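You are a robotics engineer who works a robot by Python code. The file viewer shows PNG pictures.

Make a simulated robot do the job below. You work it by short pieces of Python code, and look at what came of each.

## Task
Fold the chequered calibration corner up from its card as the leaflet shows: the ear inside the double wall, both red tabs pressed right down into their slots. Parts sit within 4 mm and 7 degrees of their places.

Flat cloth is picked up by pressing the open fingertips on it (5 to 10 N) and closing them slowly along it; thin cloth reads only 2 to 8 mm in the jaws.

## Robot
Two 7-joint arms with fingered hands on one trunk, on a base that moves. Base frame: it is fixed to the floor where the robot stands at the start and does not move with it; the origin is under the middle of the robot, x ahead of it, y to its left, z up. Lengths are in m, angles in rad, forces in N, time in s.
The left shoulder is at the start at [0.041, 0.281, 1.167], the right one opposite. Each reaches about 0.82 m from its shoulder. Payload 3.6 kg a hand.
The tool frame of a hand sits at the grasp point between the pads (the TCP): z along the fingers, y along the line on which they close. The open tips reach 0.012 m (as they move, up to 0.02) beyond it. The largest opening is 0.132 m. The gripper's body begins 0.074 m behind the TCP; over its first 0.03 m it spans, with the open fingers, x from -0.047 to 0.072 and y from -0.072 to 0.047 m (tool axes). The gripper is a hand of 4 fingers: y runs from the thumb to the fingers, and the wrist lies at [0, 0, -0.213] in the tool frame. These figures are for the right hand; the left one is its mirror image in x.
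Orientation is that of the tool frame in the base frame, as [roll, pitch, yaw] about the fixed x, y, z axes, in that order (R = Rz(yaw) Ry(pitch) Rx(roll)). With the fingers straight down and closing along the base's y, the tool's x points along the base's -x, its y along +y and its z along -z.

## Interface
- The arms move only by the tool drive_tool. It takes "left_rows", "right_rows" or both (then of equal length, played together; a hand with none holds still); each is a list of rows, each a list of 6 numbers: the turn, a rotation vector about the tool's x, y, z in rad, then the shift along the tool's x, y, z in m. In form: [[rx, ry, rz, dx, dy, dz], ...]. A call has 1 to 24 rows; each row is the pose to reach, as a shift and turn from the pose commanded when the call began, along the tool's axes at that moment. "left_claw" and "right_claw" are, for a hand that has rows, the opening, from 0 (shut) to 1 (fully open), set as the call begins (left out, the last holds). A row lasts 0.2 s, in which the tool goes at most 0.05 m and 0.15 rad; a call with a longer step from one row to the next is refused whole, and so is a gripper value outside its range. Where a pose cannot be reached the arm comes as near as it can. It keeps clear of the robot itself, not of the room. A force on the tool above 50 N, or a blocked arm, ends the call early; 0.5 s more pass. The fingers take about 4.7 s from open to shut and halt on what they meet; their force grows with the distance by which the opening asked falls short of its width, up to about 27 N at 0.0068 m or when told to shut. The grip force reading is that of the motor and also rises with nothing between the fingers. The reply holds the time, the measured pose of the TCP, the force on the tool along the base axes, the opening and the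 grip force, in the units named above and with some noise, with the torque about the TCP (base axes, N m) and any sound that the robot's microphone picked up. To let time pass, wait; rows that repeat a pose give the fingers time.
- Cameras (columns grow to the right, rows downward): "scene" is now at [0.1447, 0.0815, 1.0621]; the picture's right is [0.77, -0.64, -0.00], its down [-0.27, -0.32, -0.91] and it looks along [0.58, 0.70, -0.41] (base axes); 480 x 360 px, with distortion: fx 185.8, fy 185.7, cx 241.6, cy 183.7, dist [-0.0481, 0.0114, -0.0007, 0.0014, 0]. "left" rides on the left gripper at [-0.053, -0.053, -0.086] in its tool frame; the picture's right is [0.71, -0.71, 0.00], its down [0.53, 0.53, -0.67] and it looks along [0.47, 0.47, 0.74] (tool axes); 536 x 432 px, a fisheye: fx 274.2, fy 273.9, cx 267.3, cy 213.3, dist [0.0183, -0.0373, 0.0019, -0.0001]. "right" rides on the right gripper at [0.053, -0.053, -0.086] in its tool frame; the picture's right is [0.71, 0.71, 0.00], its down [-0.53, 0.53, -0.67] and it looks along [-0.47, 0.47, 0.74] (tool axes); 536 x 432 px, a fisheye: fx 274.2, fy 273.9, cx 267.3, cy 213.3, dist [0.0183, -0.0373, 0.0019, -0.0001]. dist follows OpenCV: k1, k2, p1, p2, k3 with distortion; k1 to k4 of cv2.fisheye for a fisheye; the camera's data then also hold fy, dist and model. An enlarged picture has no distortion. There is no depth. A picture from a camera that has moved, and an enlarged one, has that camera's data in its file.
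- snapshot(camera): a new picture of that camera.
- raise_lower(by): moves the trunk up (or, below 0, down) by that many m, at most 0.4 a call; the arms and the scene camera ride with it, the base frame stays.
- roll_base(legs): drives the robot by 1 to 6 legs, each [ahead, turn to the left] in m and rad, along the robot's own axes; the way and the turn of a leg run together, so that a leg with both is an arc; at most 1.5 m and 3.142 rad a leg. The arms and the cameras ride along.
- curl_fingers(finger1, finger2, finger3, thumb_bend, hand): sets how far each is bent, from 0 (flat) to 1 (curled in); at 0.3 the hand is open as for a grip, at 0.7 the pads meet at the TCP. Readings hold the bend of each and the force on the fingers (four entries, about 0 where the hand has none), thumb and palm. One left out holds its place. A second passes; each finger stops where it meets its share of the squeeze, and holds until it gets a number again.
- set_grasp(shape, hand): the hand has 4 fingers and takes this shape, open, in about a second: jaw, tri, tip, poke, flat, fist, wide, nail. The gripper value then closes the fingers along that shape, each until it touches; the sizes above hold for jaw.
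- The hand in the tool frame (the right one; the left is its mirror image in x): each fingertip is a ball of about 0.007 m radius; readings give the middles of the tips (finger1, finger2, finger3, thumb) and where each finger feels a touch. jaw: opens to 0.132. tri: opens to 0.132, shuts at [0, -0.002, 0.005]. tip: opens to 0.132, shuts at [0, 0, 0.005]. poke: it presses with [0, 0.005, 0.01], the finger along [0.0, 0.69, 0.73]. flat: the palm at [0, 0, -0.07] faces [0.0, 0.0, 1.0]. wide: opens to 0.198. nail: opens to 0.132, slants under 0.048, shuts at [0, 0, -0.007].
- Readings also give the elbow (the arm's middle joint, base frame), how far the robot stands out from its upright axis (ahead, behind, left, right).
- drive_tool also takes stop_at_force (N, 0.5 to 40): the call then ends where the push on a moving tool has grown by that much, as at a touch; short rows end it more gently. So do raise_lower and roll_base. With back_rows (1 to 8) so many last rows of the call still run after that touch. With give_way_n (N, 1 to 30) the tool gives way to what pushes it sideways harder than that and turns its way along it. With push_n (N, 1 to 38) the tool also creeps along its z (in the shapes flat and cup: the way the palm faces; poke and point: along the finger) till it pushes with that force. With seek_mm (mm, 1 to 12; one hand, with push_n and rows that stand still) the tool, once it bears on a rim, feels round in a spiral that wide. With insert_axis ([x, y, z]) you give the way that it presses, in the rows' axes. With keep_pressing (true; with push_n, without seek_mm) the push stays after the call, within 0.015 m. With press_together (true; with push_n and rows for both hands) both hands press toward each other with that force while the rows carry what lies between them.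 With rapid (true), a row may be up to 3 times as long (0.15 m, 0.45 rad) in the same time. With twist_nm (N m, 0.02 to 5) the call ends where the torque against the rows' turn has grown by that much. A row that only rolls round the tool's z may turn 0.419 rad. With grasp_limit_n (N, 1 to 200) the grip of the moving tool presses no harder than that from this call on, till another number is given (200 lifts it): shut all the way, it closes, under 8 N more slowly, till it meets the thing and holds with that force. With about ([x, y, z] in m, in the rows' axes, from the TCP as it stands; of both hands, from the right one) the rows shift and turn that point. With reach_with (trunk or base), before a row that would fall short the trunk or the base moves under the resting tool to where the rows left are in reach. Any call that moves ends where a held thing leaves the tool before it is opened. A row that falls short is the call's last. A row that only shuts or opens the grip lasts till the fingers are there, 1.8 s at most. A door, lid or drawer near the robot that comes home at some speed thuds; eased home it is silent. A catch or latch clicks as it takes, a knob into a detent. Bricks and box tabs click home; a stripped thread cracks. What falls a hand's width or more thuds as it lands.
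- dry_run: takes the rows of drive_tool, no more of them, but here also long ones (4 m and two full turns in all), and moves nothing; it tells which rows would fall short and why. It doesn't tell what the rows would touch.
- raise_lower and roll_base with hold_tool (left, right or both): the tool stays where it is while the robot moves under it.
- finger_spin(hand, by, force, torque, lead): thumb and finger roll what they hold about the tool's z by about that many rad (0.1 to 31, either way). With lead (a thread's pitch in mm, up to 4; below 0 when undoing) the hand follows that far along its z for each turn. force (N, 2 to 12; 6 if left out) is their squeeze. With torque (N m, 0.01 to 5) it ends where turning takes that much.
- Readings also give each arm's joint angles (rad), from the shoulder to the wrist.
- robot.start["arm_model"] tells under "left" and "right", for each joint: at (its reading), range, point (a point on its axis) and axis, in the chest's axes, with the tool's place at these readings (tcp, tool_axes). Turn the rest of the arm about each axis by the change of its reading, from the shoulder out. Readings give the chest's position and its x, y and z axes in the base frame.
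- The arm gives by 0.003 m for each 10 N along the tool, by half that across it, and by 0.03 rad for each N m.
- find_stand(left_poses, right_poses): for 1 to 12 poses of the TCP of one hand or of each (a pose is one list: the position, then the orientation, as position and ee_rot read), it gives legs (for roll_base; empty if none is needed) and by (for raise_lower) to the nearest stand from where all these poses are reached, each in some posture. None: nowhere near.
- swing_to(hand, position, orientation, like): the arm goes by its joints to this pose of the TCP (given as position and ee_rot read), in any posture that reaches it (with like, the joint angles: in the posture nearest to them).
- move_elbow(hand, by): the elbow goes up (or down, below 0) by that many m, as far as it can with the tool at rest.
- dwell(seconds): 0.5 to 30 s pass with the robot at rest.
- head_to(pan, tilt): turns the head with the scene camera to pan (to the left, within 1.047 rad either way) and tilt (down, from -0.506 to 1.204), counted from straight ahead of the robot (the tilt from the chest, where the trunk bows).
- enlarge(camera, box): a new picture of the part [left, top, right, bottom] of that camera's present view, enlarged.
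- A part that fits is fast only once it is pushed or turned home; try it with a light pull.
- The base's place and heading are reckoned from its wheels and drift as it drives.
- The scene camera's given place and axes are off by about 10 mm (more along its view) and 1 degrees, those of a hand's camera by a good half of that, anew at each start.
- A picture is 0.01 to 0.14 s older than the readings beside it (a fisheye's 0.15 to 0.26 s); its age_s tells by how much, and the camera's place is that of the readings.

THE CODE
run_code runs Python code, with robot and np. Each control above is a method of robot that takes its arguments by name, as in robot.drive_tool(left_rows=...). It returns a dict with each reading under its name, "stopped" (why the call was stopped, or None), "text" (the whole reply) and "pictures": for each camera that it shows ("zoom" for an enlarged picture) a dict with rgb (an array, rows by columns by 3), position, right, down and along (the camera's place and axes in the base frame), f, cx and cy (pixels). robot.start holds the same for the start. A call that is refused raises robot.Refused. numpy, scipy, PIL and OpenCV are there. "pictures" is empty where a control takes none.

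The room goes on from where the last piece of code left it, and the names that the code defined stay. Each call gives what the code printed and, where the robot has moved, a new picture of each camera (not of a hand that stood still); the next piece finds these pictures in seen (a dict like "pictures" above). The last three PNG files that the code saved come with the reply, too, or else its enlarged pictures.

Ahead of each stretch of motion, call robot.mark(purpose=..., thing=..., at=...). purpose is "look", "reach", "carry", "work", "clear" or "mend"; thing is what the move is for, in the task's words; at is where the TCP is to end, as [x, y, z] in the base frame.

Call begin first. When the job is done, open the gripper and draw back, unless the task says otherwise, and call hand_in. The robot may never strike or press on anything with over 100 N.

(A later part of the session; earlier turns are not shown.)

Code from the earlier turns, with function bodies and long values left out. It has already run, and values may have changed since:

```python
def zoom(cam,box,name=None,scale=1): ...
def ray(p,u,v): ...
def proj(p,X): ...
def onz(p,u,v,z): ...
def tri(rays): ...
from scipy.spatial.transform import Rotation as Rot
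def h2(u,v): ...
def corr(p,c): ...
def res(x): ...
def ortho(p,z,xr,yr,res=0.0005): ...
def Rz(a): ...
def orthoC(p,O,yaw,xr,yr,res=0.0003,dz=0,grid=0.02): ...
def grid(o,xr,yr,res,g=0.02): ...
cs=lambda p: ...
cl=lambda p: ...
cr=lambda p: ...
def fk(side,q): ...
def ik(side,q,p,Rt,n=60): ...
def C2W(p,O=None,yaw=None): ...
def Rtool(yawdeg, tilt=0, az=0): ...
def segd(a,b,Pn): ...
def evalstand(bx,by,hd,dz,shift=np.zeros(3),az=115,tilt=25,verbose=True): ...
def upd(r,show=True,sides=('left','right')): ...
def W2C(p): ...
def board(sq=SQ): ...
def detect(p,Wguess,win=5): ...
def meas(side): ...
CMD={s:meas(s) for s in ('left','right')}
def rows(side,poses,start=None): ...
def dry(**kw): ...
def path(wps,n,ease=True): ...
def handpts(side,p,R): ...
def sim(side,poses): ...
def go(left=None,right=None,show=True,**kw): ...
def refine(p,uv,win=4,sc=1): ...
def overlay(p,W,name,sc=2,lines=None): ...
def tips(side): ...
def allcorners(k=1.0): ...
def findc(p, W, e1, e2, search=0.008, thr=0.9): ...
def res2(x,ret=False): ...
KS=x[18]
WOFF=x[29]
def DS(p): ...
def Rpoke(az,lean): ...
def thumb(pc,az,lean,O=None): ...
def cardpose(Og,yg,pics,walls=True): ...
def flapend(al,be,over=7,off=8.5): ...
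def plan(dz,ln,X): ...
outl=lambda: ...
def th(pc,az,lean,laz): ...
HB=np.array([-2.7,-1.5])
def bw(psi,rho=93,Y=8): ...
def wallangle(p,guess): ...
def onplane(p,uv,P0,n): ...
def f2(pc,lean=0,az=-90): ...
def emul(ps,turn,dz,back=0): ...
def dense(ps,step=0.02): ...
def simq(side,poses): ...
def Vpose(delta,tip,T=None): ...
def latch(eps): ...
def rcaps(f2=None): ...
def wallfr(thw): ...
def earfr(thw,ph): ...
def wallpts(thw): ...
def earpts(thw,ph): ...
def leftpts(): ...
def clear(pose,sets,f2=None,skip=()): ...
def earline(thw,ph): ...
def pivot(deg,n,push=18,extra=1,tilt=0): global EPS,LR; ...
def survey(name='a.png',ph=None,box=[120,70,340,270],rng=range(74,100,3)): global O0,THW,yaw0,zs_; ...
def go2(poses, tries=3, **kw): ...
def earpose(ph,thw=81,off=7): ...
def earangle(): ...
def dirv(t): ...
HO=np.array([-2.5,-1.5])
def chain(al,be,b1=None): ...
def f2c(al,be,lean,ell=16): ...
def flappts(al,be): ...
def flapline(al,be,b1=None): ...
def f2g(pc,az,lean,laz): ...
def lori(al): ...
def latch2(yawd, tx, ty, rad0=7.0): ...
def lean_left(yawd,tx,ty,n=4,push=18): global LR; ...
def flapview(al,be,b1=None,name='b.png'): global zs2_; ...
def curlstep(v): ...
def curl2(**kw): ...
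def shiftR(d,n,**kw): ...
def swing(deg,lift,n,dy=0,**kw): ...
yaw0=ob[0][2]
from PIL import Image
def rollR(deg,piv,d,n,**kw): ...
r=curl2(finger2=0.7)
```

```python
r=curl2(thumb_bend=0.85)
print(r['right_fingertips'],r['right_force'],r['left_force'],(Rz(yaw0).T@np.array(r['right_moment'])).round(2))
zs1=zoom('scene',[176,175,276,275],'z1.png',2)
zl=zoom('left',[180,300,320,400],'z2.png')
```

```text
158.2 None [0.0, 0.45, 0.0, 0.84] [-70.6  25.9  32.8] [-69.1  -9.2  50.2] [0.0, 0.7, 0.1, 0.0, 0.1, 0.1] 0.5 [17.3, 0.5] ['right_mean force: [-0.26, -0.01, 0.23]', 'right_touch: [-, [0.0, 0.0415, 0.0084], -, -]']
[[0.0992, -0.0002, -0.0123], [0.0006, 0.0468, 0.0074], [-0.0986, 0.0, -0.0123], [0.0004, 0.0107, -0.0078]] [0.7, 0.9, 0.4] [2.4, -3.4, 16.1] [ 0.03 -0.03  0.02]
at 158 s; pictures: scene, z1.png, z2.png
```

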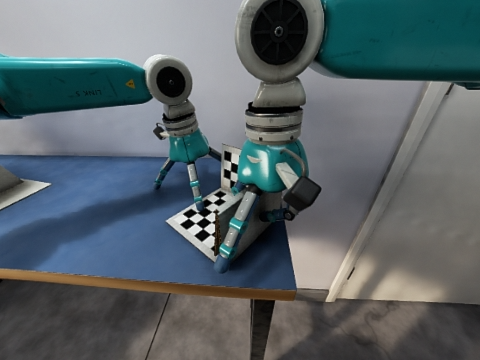

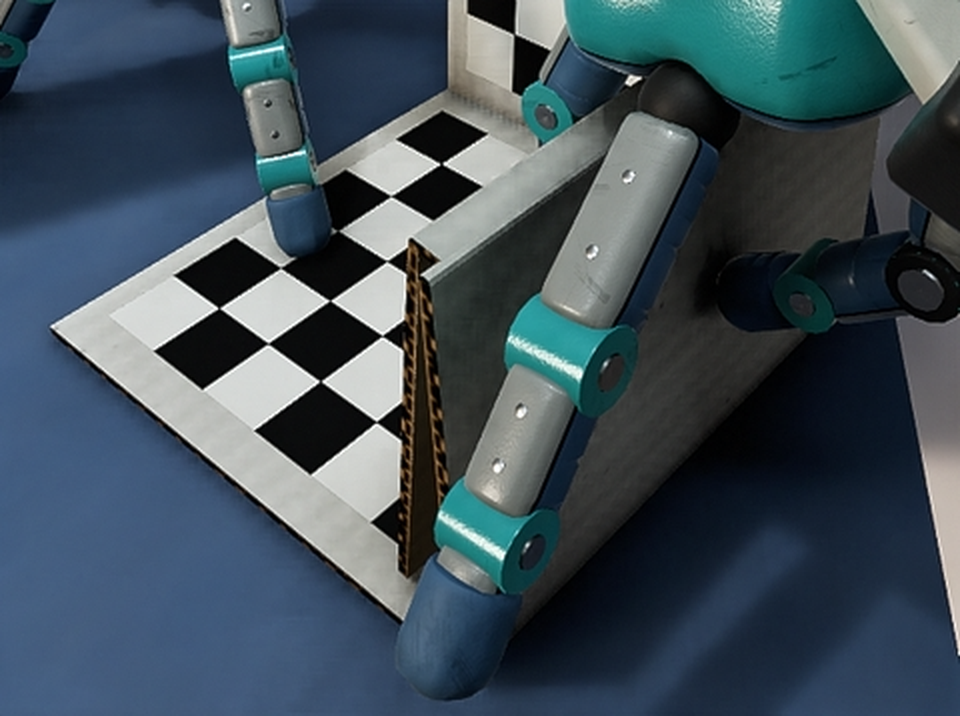

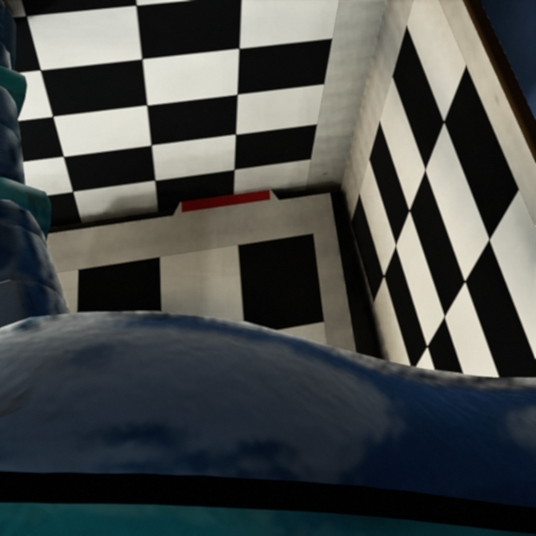

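```python
zs_rel,zl_rel=zs1,zl
robot.mark(purpose='work',thing='inner wall with the red tabs',at=[float(v) for v in C2W([-68,-22,44])])
r=rollR(0,(-2,53),(0,2,-3),2,stop_at_force=8)
r=curl2(finger2=0.7,thumb_bend=0.855)
print(r['right_fingertips'],r['right_force'],r['left_force'],(Rz(yaw0).T@np.array(r['right_moment'])).round(2))
zs1=zoom('scene',[176,175,276,275],'z1.png',2)
zl=zoom('left',[180,300,320,400],'z2.png')
```

```text
t 159.1 stopped: None
  left pos [0.5823, 0.3429, 0.8325] card [-25.8 192.2   9.5] rot [-3.021, -0.13, -1.05] F [2.0, -2.5, 16.5] w 0.1215 ff [0.0, 17.2, 0.6, 0.0, 0.0, 0.0]
  right pos [0.4703, 0.1583, 0.8619] card [-66.6 -19.9  38.9] rot [-3.078, -0.006, 2.82] F [-0.4, -1.0, 1.0] w 0.0846 ff [0.0, 0.7, 0.0, 0.0, 1.4, 0.0]
   left_still pressing with: 17 | left_touch: [-, [-0.0016, 0.0927, -0.0004], [0.06, 0.0071, -0.0502], -] | right_touch: [-, [0.0, 0.0415, 0.0089], -, [0.0001, 0.0153, -0.0109]] | right joints allow a turn about the tool's z of: [2.618, -3.491]
[array([-165.7,  -22.6,   51.8]), array([-68.8,  26.3,  28.5]), array([ 32. , -15.8,  50.6]), array([-67.5,  -8.4,  48.1])] [0.0, 0.45, 0.0, 0.83] Mx [ 0.04  0.01 -0.01] F [-0.  -1.1  1. ]
160.0 None [0.0, 0.48, 0.0, 0.85] [-70.6  23.3  30.6] [-69.   -8.   51.8] [0.0, 5.7, 0.0, 0.0, 6.1, 0.0] 6.4 [17.2, 0.5] ['right_mean force: [-0.46, -1.36, 0.22]', 'right_touch: [-, [-0.0003, 0.0376, 0.0078], -, [-0.0007, 0.016, -0.0114]]']
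[[0.0992, -0.0002, -0.0123], [0.0003, 0.0433, 0.0071], [-0.0986, 0.0, -0.0123], [-0.0002, 0.0107, -0.0122]] [-0.5, -1.7, 0.2] [1.2, -3.0, 17.3] [ 0.14 -0.01  0.  ]
at 160 s; pictures: scene, right, z1.png, z2.png
```

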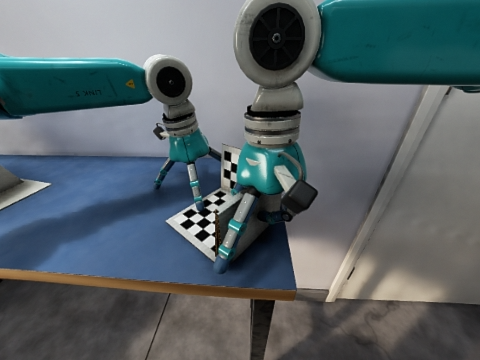

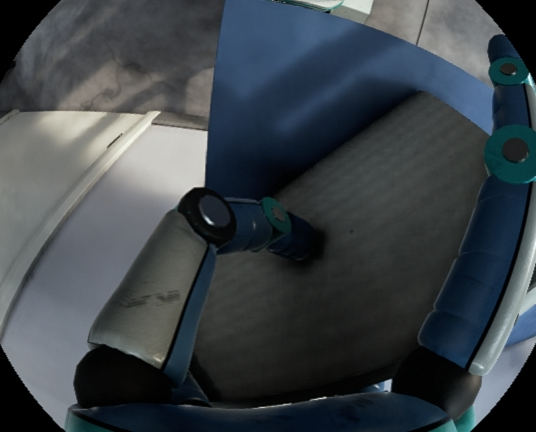

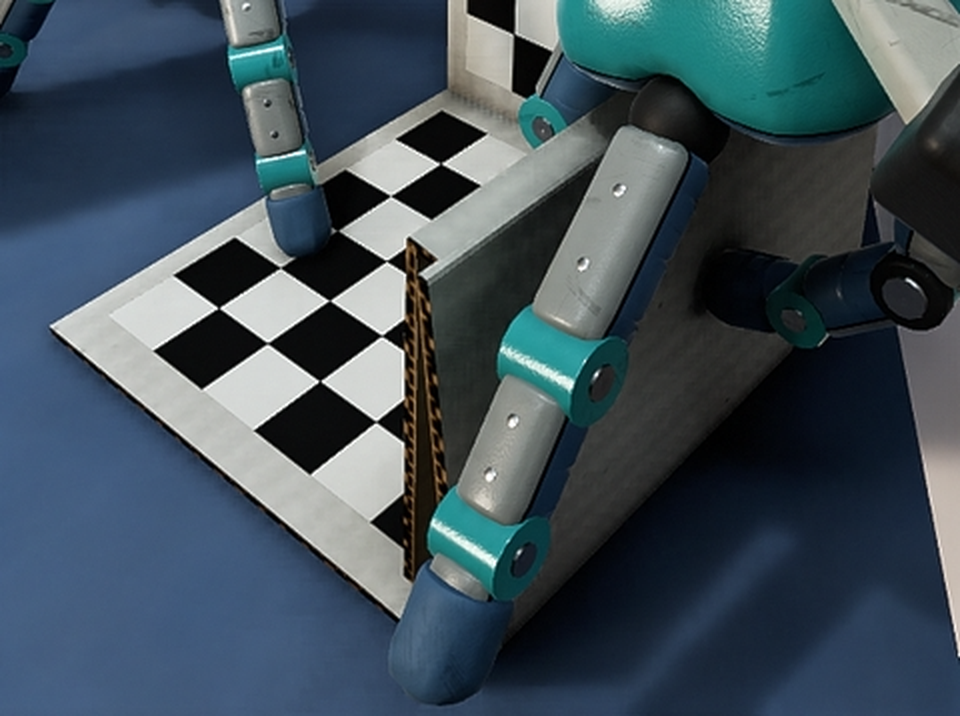

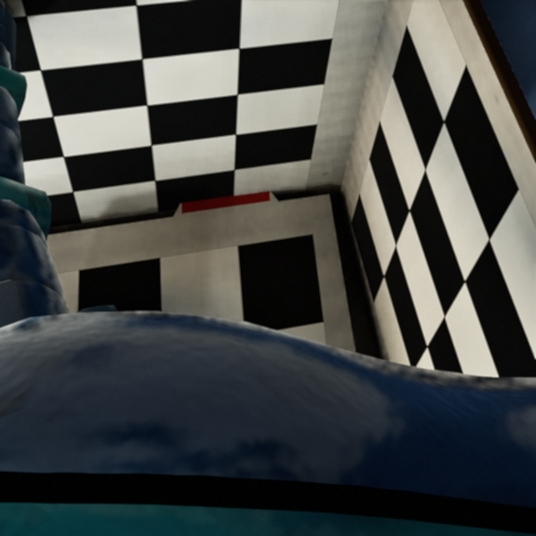

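```python
r=rollR(3,(-3,51),(0,-3,3),3)
r=curl2(finger2=0.7)
print(r['right_fingertips'],r['right_force'],r['left_force'],(Rz(yaw0).T@np.array(r['right_moment'])).round(2))
zs1=zoom('scene',[176,175,276,275],'z1.png',2)
zl=zoom('left',[180,300,320,400],'z2.png')
```

```text
t 161.0 stopped: None
  left pos [0.5823, 0.3429, 0.8324] card [-25.8 192.2   9.4] rot [-3.021, -0.13, -1.05] F [1.8, -3.0, 17.4] w 0.1215 ff [0.0, 17.4, 0.6, 0.0, 0.0, 0.0]
  right pos [0.4687, 0.1567, 0.8632] card [-67.5 -21.9  40.2] rot [-3.13, -0.002, 2.821] F [-0.2, 2.0, -0.2] w 0.0846 ff [0.1, 5.9, 0.0, 0.0, 4.0, 0.0]
   left_still pressing with: 17 | left_touch: [-, [-0.0014, 0.0932, -0.0011], [0.0598, 0.007, -0.0501], -] | right_touch: [-, [0.0003, 0.039, 0.008], -, [-0.0032, 0.0179, -0.0119]] | right joints allow a turn about the tool's z of: [2.618, -3.665]
[array([-166.6,  -25.4,   52.7]), array([-69.3,  21.2,  32.6]), array([ 31. , -18.4,  52.3]), array([-67.6,  -8.3,  56.6])] [0.0, 0.48, 0.0, 0.84] Mx [ 0.01  0.   -0.02] F [-0.9  1.8 -0.2]
161.9 None [0.0, 0.47, 0.0, 0.85] [-69.1  20.4  32.6] [-67.8  -7.4  57.4] [0.0, 6.4, 0.1, 0.0, 5.1, 0.0] 5.8 [17.3, 0.4] ['right_mean force: [0.18, 1.68, -0.2]', 'right_touch: [-, [-0.0001, 0.0393, 0.0077], -, [-0.0029, 0.019, -0.013]]']
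[[0.0992, -0.0002, -0.0123], [0.0001, 0.0427, 0.0081], [-0.0986, 0.0, -0.0123], [-0.0002, 0.0146, -0.0164]] [-0.1, 1.0, -0.2] [1.6, -3.4, 17.0] [ 0.08 -0.    0.01]
at 162 s; pictures: scene, z1.png, z2.png
```

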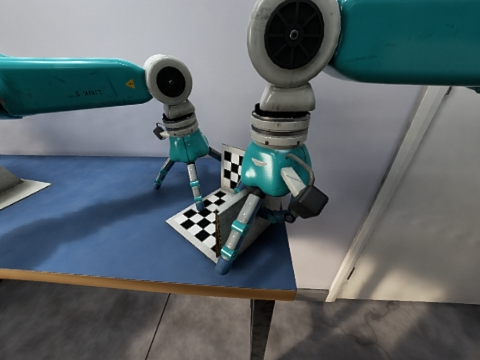

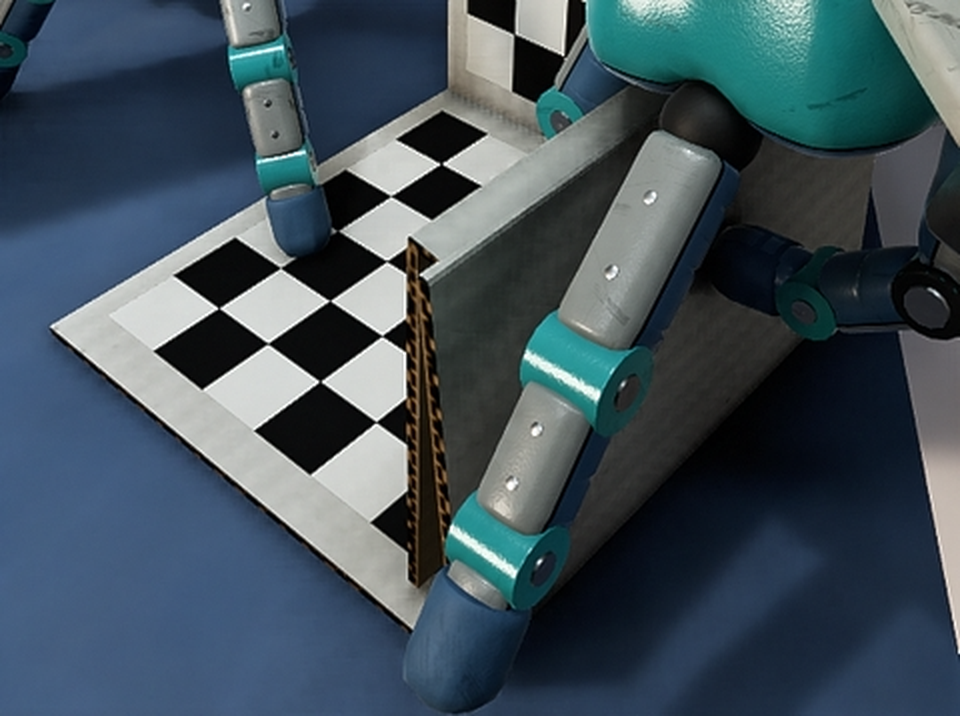

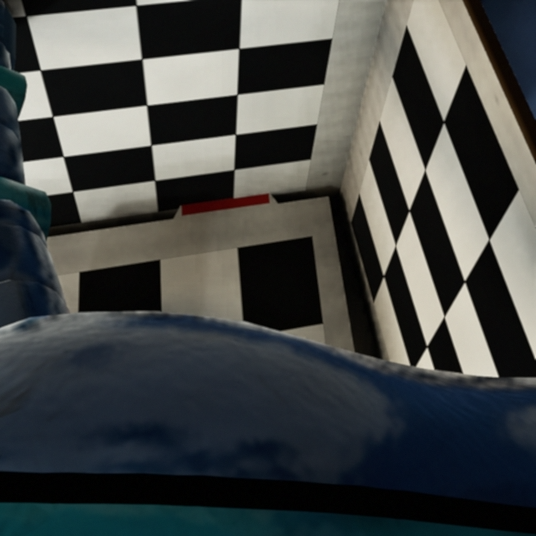

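```python
for i in range(2):
    r=curl2(finger2=0.75)
    print(r['right_fingertips'],r['right_force'],r['left_force'],(Rz(yaw0).T@np.array(r['right_moment'])).round(2))
    if 'click' in r['text']:break
zs1=zoom('scene',[176,175,276,275],'z1.png',2)
zl=zoom('left',[180,300,320,400],'z2.png')
```

```text
162.8 None [0.0, 0.48, 0.0, 0.85] [-69.3  20.5  32.7] [-68.3  -7.4  57.4] [0.0, 7.2, 0.0, 0.0, 4.9, 0.0] 6.2 [17.3, 0.4] ['right_mean force: [0.48, 1.86, -0.49]', 'right_touch: [-, [-0.0008, 0.038, 0.0095], -, [-0.0024, 0.0193, -0.0132]]']
[[0.0992, -0.0002, -0.0123], [0.0001, 0.0427, 0.0081], [-0.0986, 0.0, -0.0123], [0.0001, 0.0146, -0.0163]] [0.6, 2.6, -0.1] [-0.1, -3.2, 17.6] [ 0.07  0.01 -0.02]
163.7 None [0.0, 0.48, 0.0, 0.84] [-69.4  20.3  33. ] [-67.8  -8.1  58.5] [0.0, 8.2, 0.0, 0.0, 6.3, 0.1] 7.0 [17.2, 0.4] ['right_mean force: [0.96, 2.05, 0.06]', 'right_touch: [-, [0.0, 0.0383, 0.0089], -, [-0.0029, 0.0185, -0.0126]]']
[[0.0992, -0.0002, -0.0123], [0.0001, 0.0425, 0.0078], [-0.0986, 0.0, -0.0123], [-0.0005, 0.0138, -0.0174]] [0.5, 1.7, 0.1] [1.3, -3.2, 16.6] [ 0.11  0.02 -0.03]
at 164 s; pictures: scene, z1.png, z2.png
```

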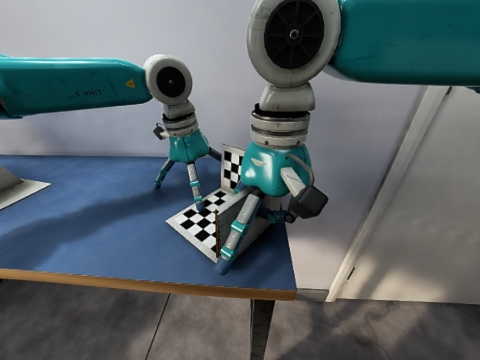

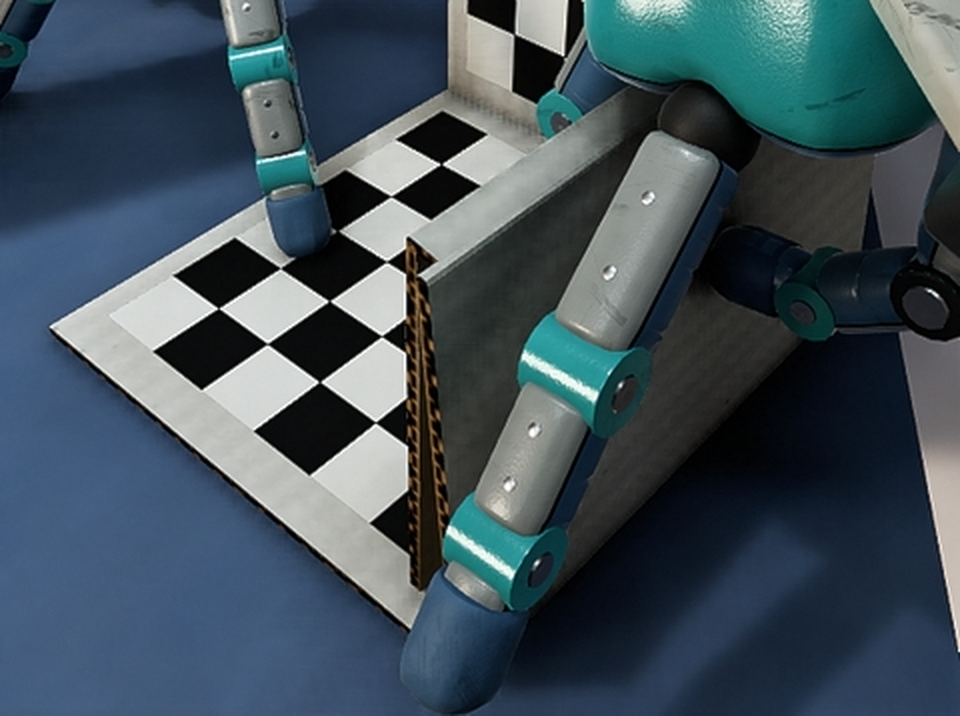

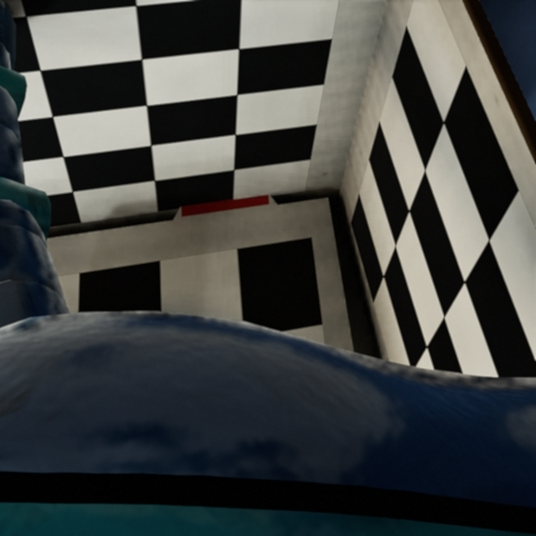

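```python
r=rollR(0,(-3,51),(0,-4,3.5),4)
print(r['right_fingertips'])
zs1=zoom('scene',[176,175,276,275],'z1.png',2)
zl=zoom('left',[180,300,320,400],'z2.png')
```

```text
t 165.6 stopped: stopped in row 4 (left hand): the held thing left the tool; the commanded pose is now the measured one
  left pos [0.5821, 0.3428, 0.8322] card [-25.9 192.    9.2] rot [-3.022, -0.132, -1.052] F [0.0, -4.2, 17.8] w 0.1215 ff [0.0, 17.4, 0.1, 0.0, 0.0, 0.1]
  right pos [0.4671, 0.1565, 0.8682] card [-69.  -22.7  45.2] rot [-3.13, -0.001, 2.819] F [2.6, 5.3, 1.4] w 0.0846 ff [0.1, 6.0, 0.0, 0.1, 0.4, 0.0]
   left_still pressing with: 17 | left_touch: [-, [-0.0013, 0.0935, -0.0014], -, -] | right_touch: [-, [0.0004, 0.0358, 0.0079], -, [-0.0002, 0.0199, -0.0136]] | right joints allow a turn about the tool's z of: [2.618, -3.665] | stopped in row 4 (left hand): the held thing left the tool; the commanded pose is now the measured one
[array([-168.1,  -26. ,   57.6]), array([-69.9,  18.6,  37. ]), array([ 29.6, -19.3,  57.4]), array([-69.3, -10.1,  58.1])] [0.0, 0.49, 0.0, 0.88] Mx [-0.03  0.01  0.  ] F [0.6 5.9 1.4]
[[0.0992, -0.0002, -0.0123], [-0.0004, 0.0414, 0.0077], [-0.0986, 0.0, -0.0123], [-0.0001, 0.0124, -0.013]]
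at 166 s; pictures: scene, right, z1.png, z2.png
```

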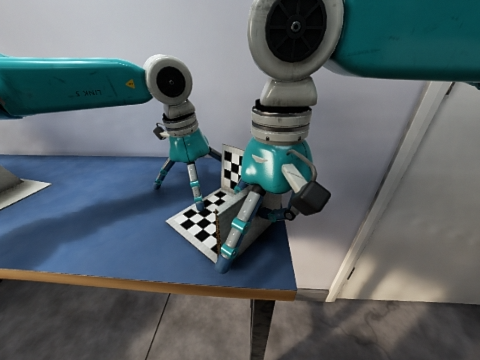

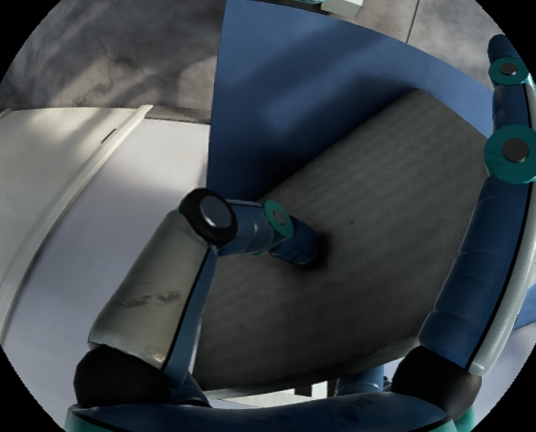

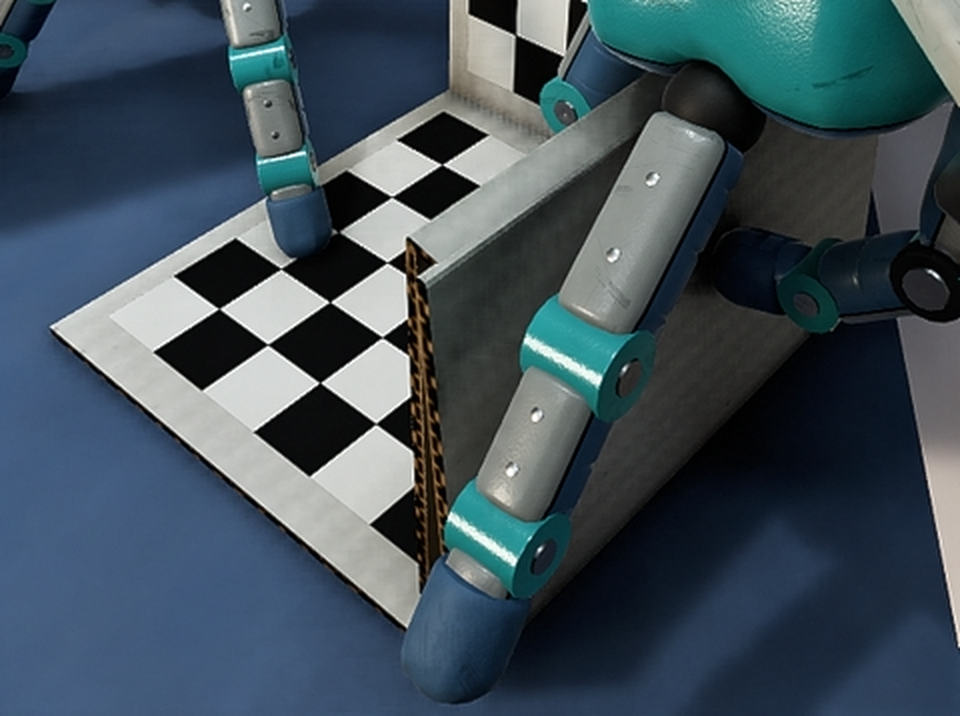

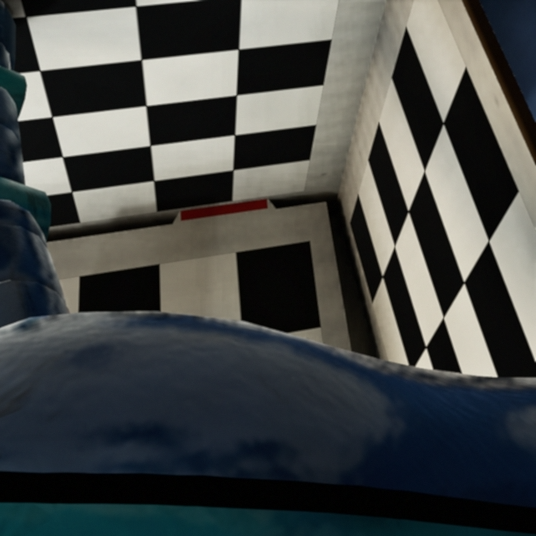

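```python
r=rollR(0,(-3,51),(0,-4.5,2),3)
print(r['right_fingertips'])
if 'click' not in r['text']:
    r=curl2(finger2=0.75)
zs1=zoom('scene',[176,175,276,275],'z1.png',2)
zl=zoom('left',[200,325,290,390],'z2.png',1.6)
```

```text
t 166.8 stopped: stopped in row 2 (right hand): the held thing left the tool; the commanded pose is now the measured one
  left pos [0.5821, 0.3427, 0.8322] card [-25.9 191.9   9.2] rot [-3.022, -0.132, -1.05] F [-0.1, -3.5, 17.7] w 0.1215 ff [0.0, 17.3, 0.1, 0.0, 0.0, 0.0]
  right pos [0.4667, 0.1561, 0.8685] card [-69.2 -23.2  45.5] rot [-3.131, -0.001, 2.819] F [1.5, 6.3, -2.4] w 0.0846 ff [0.1, 6.2, 0.0, 0.1, 0.2, 0.0]
   left_still pressing with: 17 | left_touch: [-, [-0.0023, 0.0928, -0.0006], -, -] | right_touch: [-, [0.0003, 0.036, 0.0076], -, -] | right joints allow a turn about the tool's z of: [2.618, -3.665] | stopped in row 2 (right hand): the held thing left the tool; the commanded pose is now the measured one
[array([-168.3,  -26.5,   57.9]), array([-70.1,  18.1,  37.4]), array([ 29.4, -19.8,  57.7]), array([-69.5, -10.7,  58.4])] [0.0, 0.49, 0.0, 0.88] Mx [-0.03 -0.01 -0.02] F [-0.8  6.4 -2.4]
[[0.0992, -0.0002, -0.0123], [-0.0004, 0.0414, 0.0077], [-0.0986, 0.0, -0.0123], [-0.0001, 0.0124, -0.013]]
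167.6 None [0.0, 0.49, 0.0, 0.88] [-69.6  17.2  36.7] [-69.9  -8.9  58.1] [0.0, 6.3, 0.0, 0.0, 0.1, 0.0] 3.4 [17.4, 0.0] ['right_mean force: [1.8, 5.97, -2.2]', 'right_touch: [-, [-0.0002, 0.0365, 0.0087], -, -]']
at 168 s; pictures: scene, z1.png, z2.png
```

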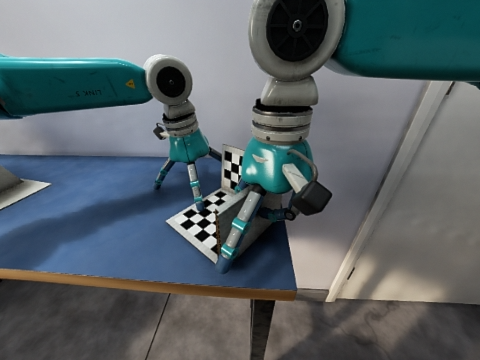

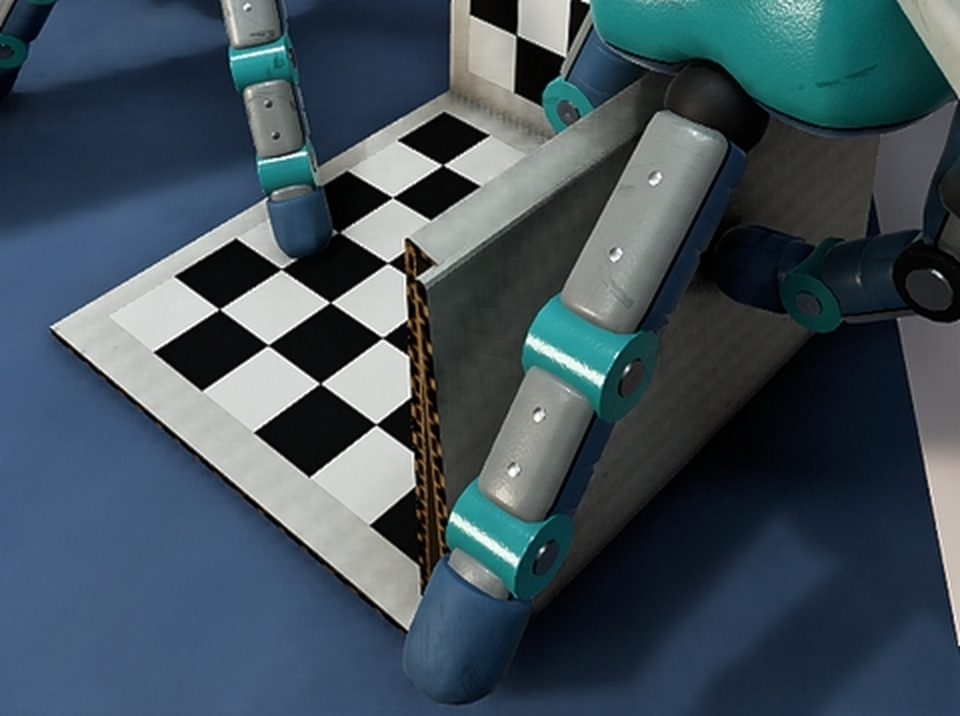

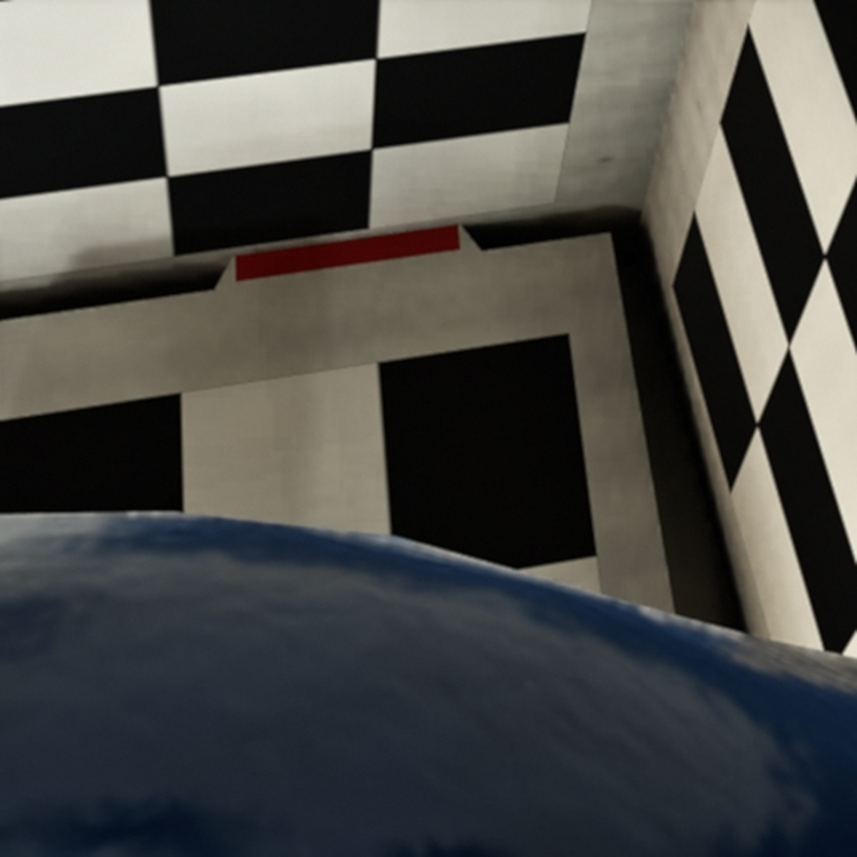

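```python
r=rollR(0,(-3,51),(0,-5,1.5),4)
print(r['right_fingertips'])
zs1=zoom('scene',[176,175,276,275],'z1.png',2)
zl=zoom('left',[200,325,290,390],'z2.png',1.6)
```

```text
t 168.7 stopped: None
  left pos [0.5821, 0.3427, 0.8321] card [-25.9 191.9   9.1] rot [-3.022, -0.132, -1.05] F [-0.1, -4.8, 17.2] w 0.1215 ff [0.0, 17.1, 0.0, 0.1, 0.0, 0.1]
  right pos [0.4665, 0.1533, 0.871] card [-68.4 -25.9  48. ] rot [-3.131, -0.001, 2.819] F [2.7, 8.7, -3.3] w 0.0846 ff [0.0, 8.5, 0.0, 0.0, 0.0, 0.1]
   left_still pressing with: 17 | left_touch: [-, [-0.0022, 0.0932, -0.0012], -, -] | right_touch: [-, [0.0001, 0.0392, 0.0084], -, -] | right joints allow a turn about the tool's z of: [2.443, -3.665]
[array([-167.5,  -29.2,   60.4]), array([-70.4,  17.1,  38.6]), array([ 30.2, -22.5,  60.2]), array([-69.5, -11.8,  60.9])] [0.0, 0.47, 0.0, 0.88] Mx [-0.13  0.05  0.02] F [-0.5  9.1 -3.3]
[[0.0992, -0.0002, -0.0123], [0.0006, 0.0431, 0.0089], [-0.0986, 0.0, -0.0123], [0.0006, 0.014, -0.013]]
at 169 s; pictures: scene, right, z1.png, z2.png
```

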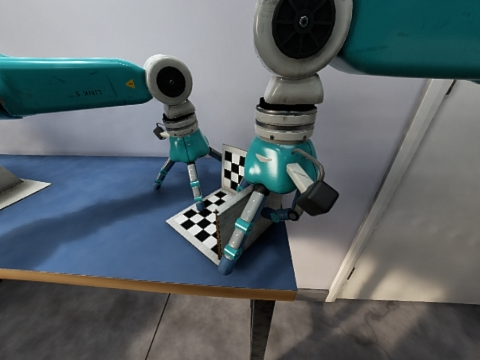

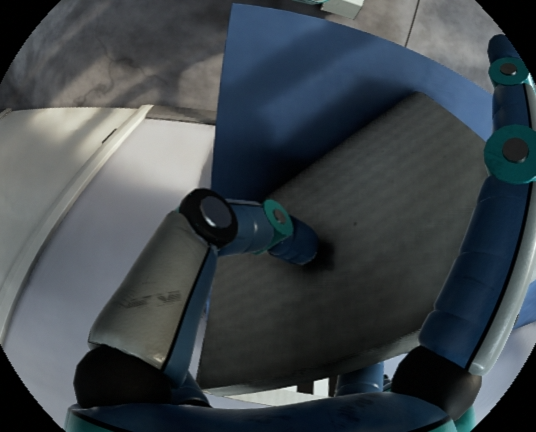

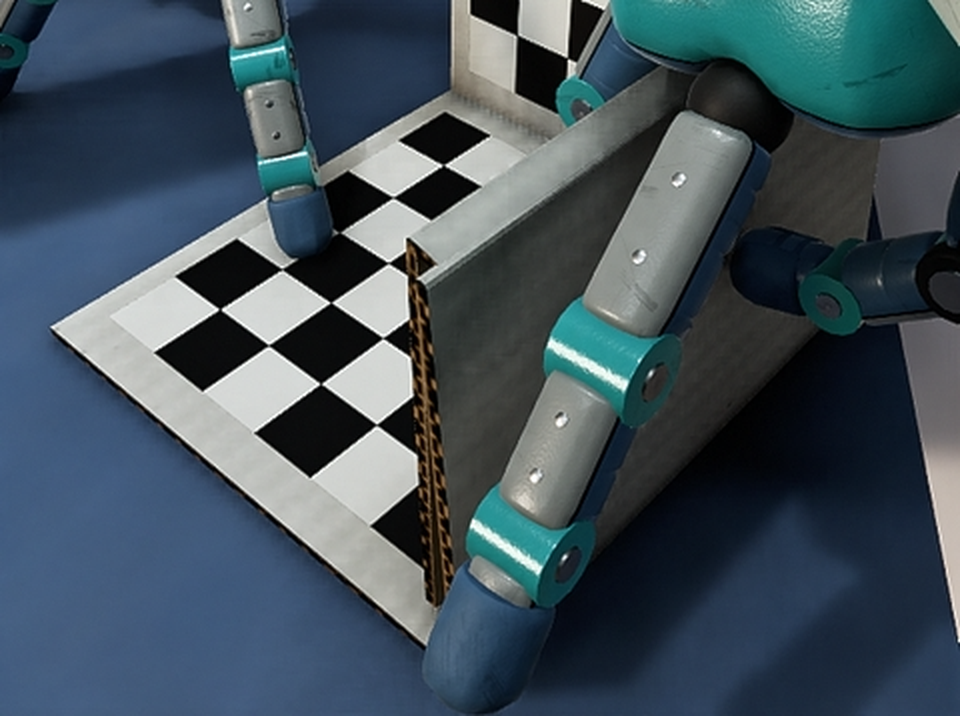

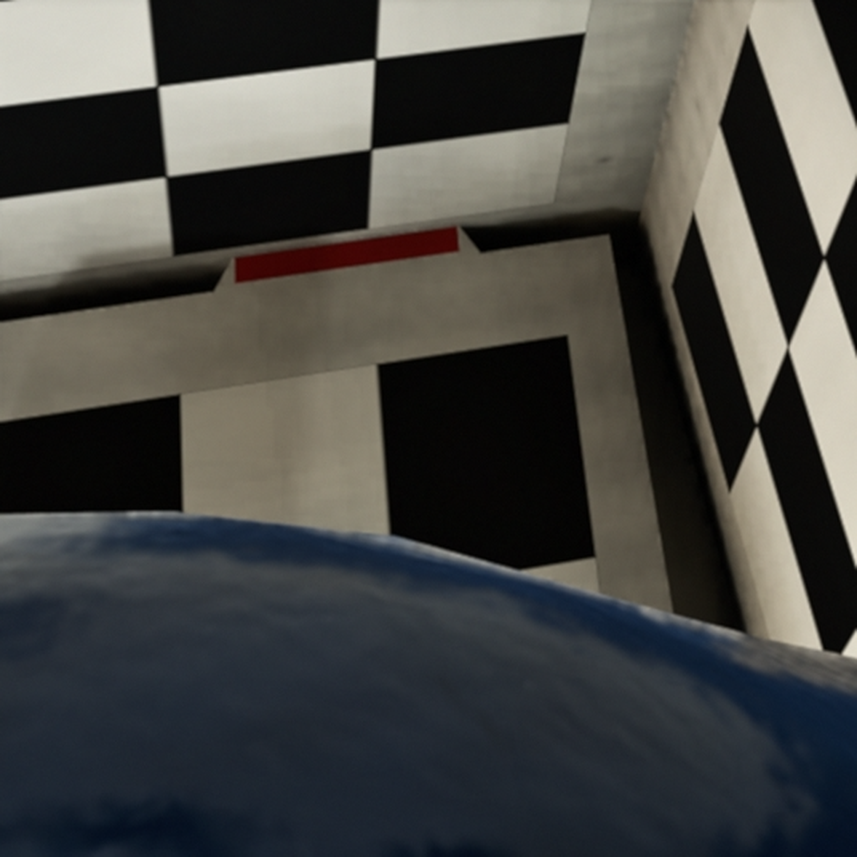

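```python
print(HO,HB)
zs2=zoom('scene',[200,235,250,275],'z1.png',2)
zl2=zoom('left',[215,340,265,372],'z2.png',1.6)
import os;print(sorted(os.listdir('.')))
```

```text
[-2.5 -1.5] [-2.7 -1.5]
['.link', '.mark', '.new', '.shown', 'a.png', 'b.png', 'c.png', 'card.png', 'cardr.png', 'l1.png', 'l2.png', 'l3.png', 'leaf.png', 'now.json', 'pics', 'printed.txt', 's0.png', 's1.png', 's2.png', 'z1.png', 'z2.png', 'z3.png']
at 169 s; pictures: z1.png, z2.png
```

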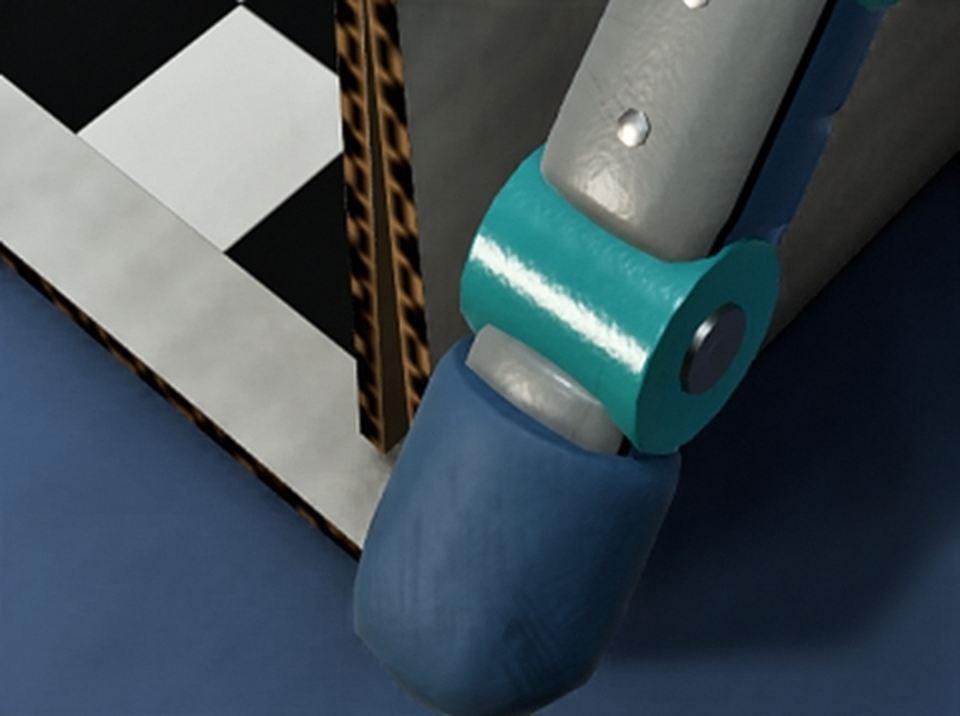

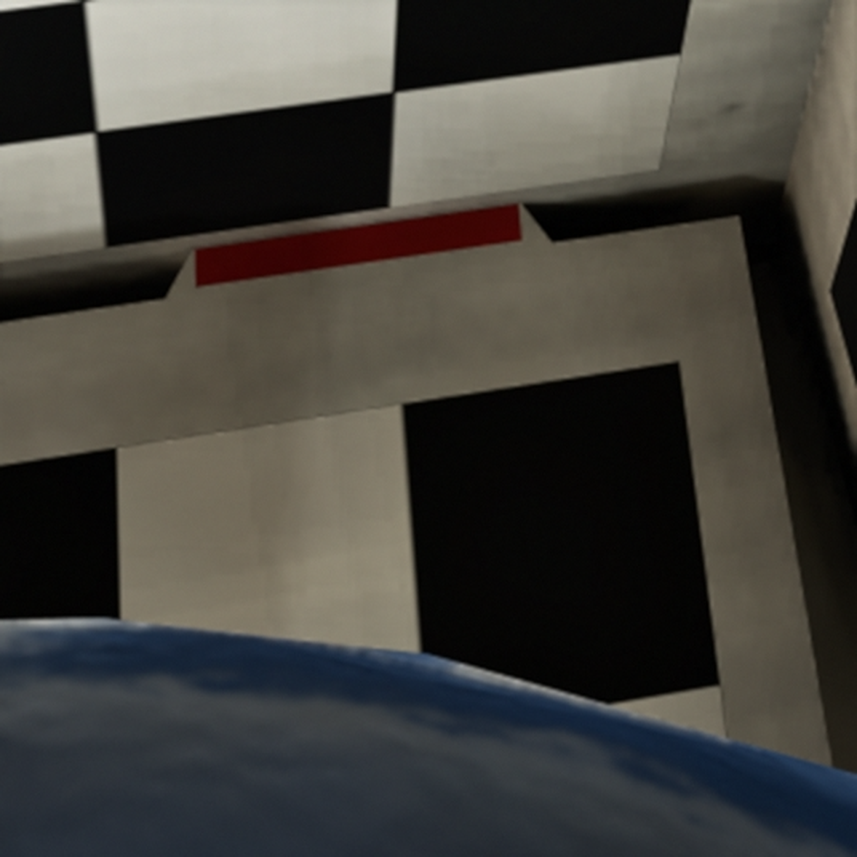

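View leaf.png

```text
The path leaf.png is not an absolute path, it should start with `/`. Maybe you meant /leaf.png?
```

```python
print(os.getcwd()); print(KS,WOFF); A=allcorners(KS); print(A[:25,:3].round(1))
Image.open('leaf.png').save('z1.png'); Image.open('card.png').save('z2.png'); Image.open('cardr.png').save('z3.png')
```

```text
/workdir/runs/start0
1.0062105434347108 -0.8436132160038261
[[ -34.    38.7    0. ]
 [ -34.    58.6    0. ]
 [ -34.    78.5    0. ]
 [ -34.    98.5    0. ]
 [ -34.   118.4    0. ]
 [ -54.    38.7    0. ]
 [ -54.    58.6    0. ]
 [ -54.    78.5    0. ]
 [ -54.    98.5    0. ]
 [ -54.   118.4    0. ]
 [ -73.9   38.7    0. ]
 [ -73.9   58.6    0. ]
 [ -73.9   78.5    0. ]
 [ -73.9   98.5    0. ]
 [ -73.9  118.4    0. ]
 [ -93.9   38.7    0. ]
 [ -93.9   58.6    0. ]
 [ -93.9   78.5    0. ]
 [ -93.9   98.5    0. ]
 [ -93.9  118.4    0. ]
 [-113.8   38.7    0. ]
 [-113.8   58.6    0. ]
 [-113.8   78.5    0. ]
 [-113.8   98.5    0. ]
 [-113.8  118.4    0. ]]
at 169 s; pictures: z1.png, z2.png, z3.png
```

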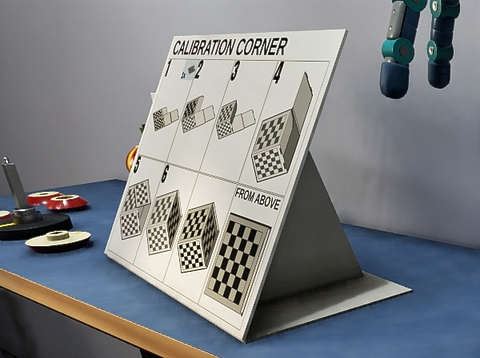

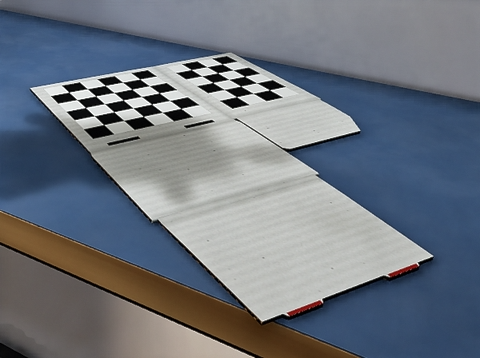

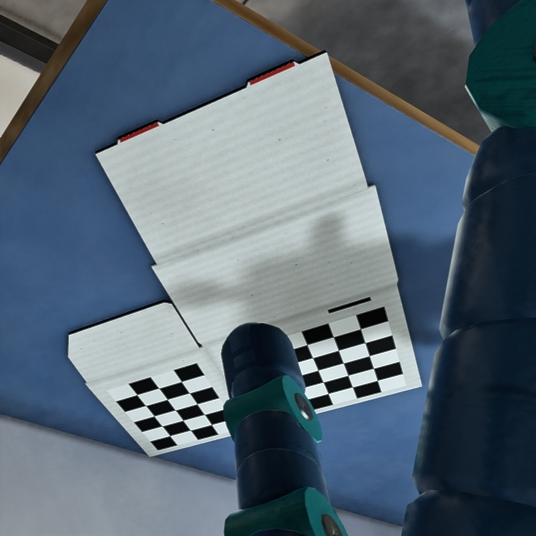

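```python
robot.mark(purpose='work',thing='inner wall with the red tabs',at=[float(v) for v in C2W([-68,-32,49])])
r=rollR(0,(-3,51),(0,-6,1),4)
print(r['right_fingertips'])
zs1=zoom('scene',[176,175,276,275],'z1.png',2)
zl=zoom('left',[200,325,290,390],'z2.png',1.6)
```

```text
t 169.7 stopped: None
  left pos [0.5817, 0.343, 0.8336] card [-26.4 192.   10.6] rot [-3.021, -0.132, -1.049] F [-0.5, -6.0, 16.3] w 0.1215 ff [0.0, 16.7, 0.0, 0.0, 0.0, 0.0]
  right pos [0.4638, 0.147, 0.8708] card [-68.7 -32.7  47.8] rot [-3.131, -0.001, 2.821] F [2.6, 10.8, -3.8] w 0.0846 ff [0.1, 10.8, 0.0, 0.0, 0.1, 0.0]
   left_still pressing with: 17 | left_touch: [-, [-0.0026, 0.0935, 0.0001], -, -] | right_touch: [-, [-0.0005, 0.0418, 0.0086], -, -] | right joints allow a turn about the tool's z of: [2.443, -3.665]
[array([-167.9,  -36.2,   60.2]), array([-69.3,  13.3,  38. ]), array([ 29.8, -29.2,  60. ]), array([-69.8, -18.6,  60.7])] [0.0, 0.46, 0.0, 0.88] Mx [-0.14 -0.01  0.03] F [-1.3 11.  -3.8]
[[0.0992, -0.0002, -0.0123], [-0.001, 0.0461, 0.0093], [-0.0986, 0.0, -0.0123], [0.0006, 0.014, -0.013]]
at 170 s; pictures: scene, right, z1.png, z2.png
```

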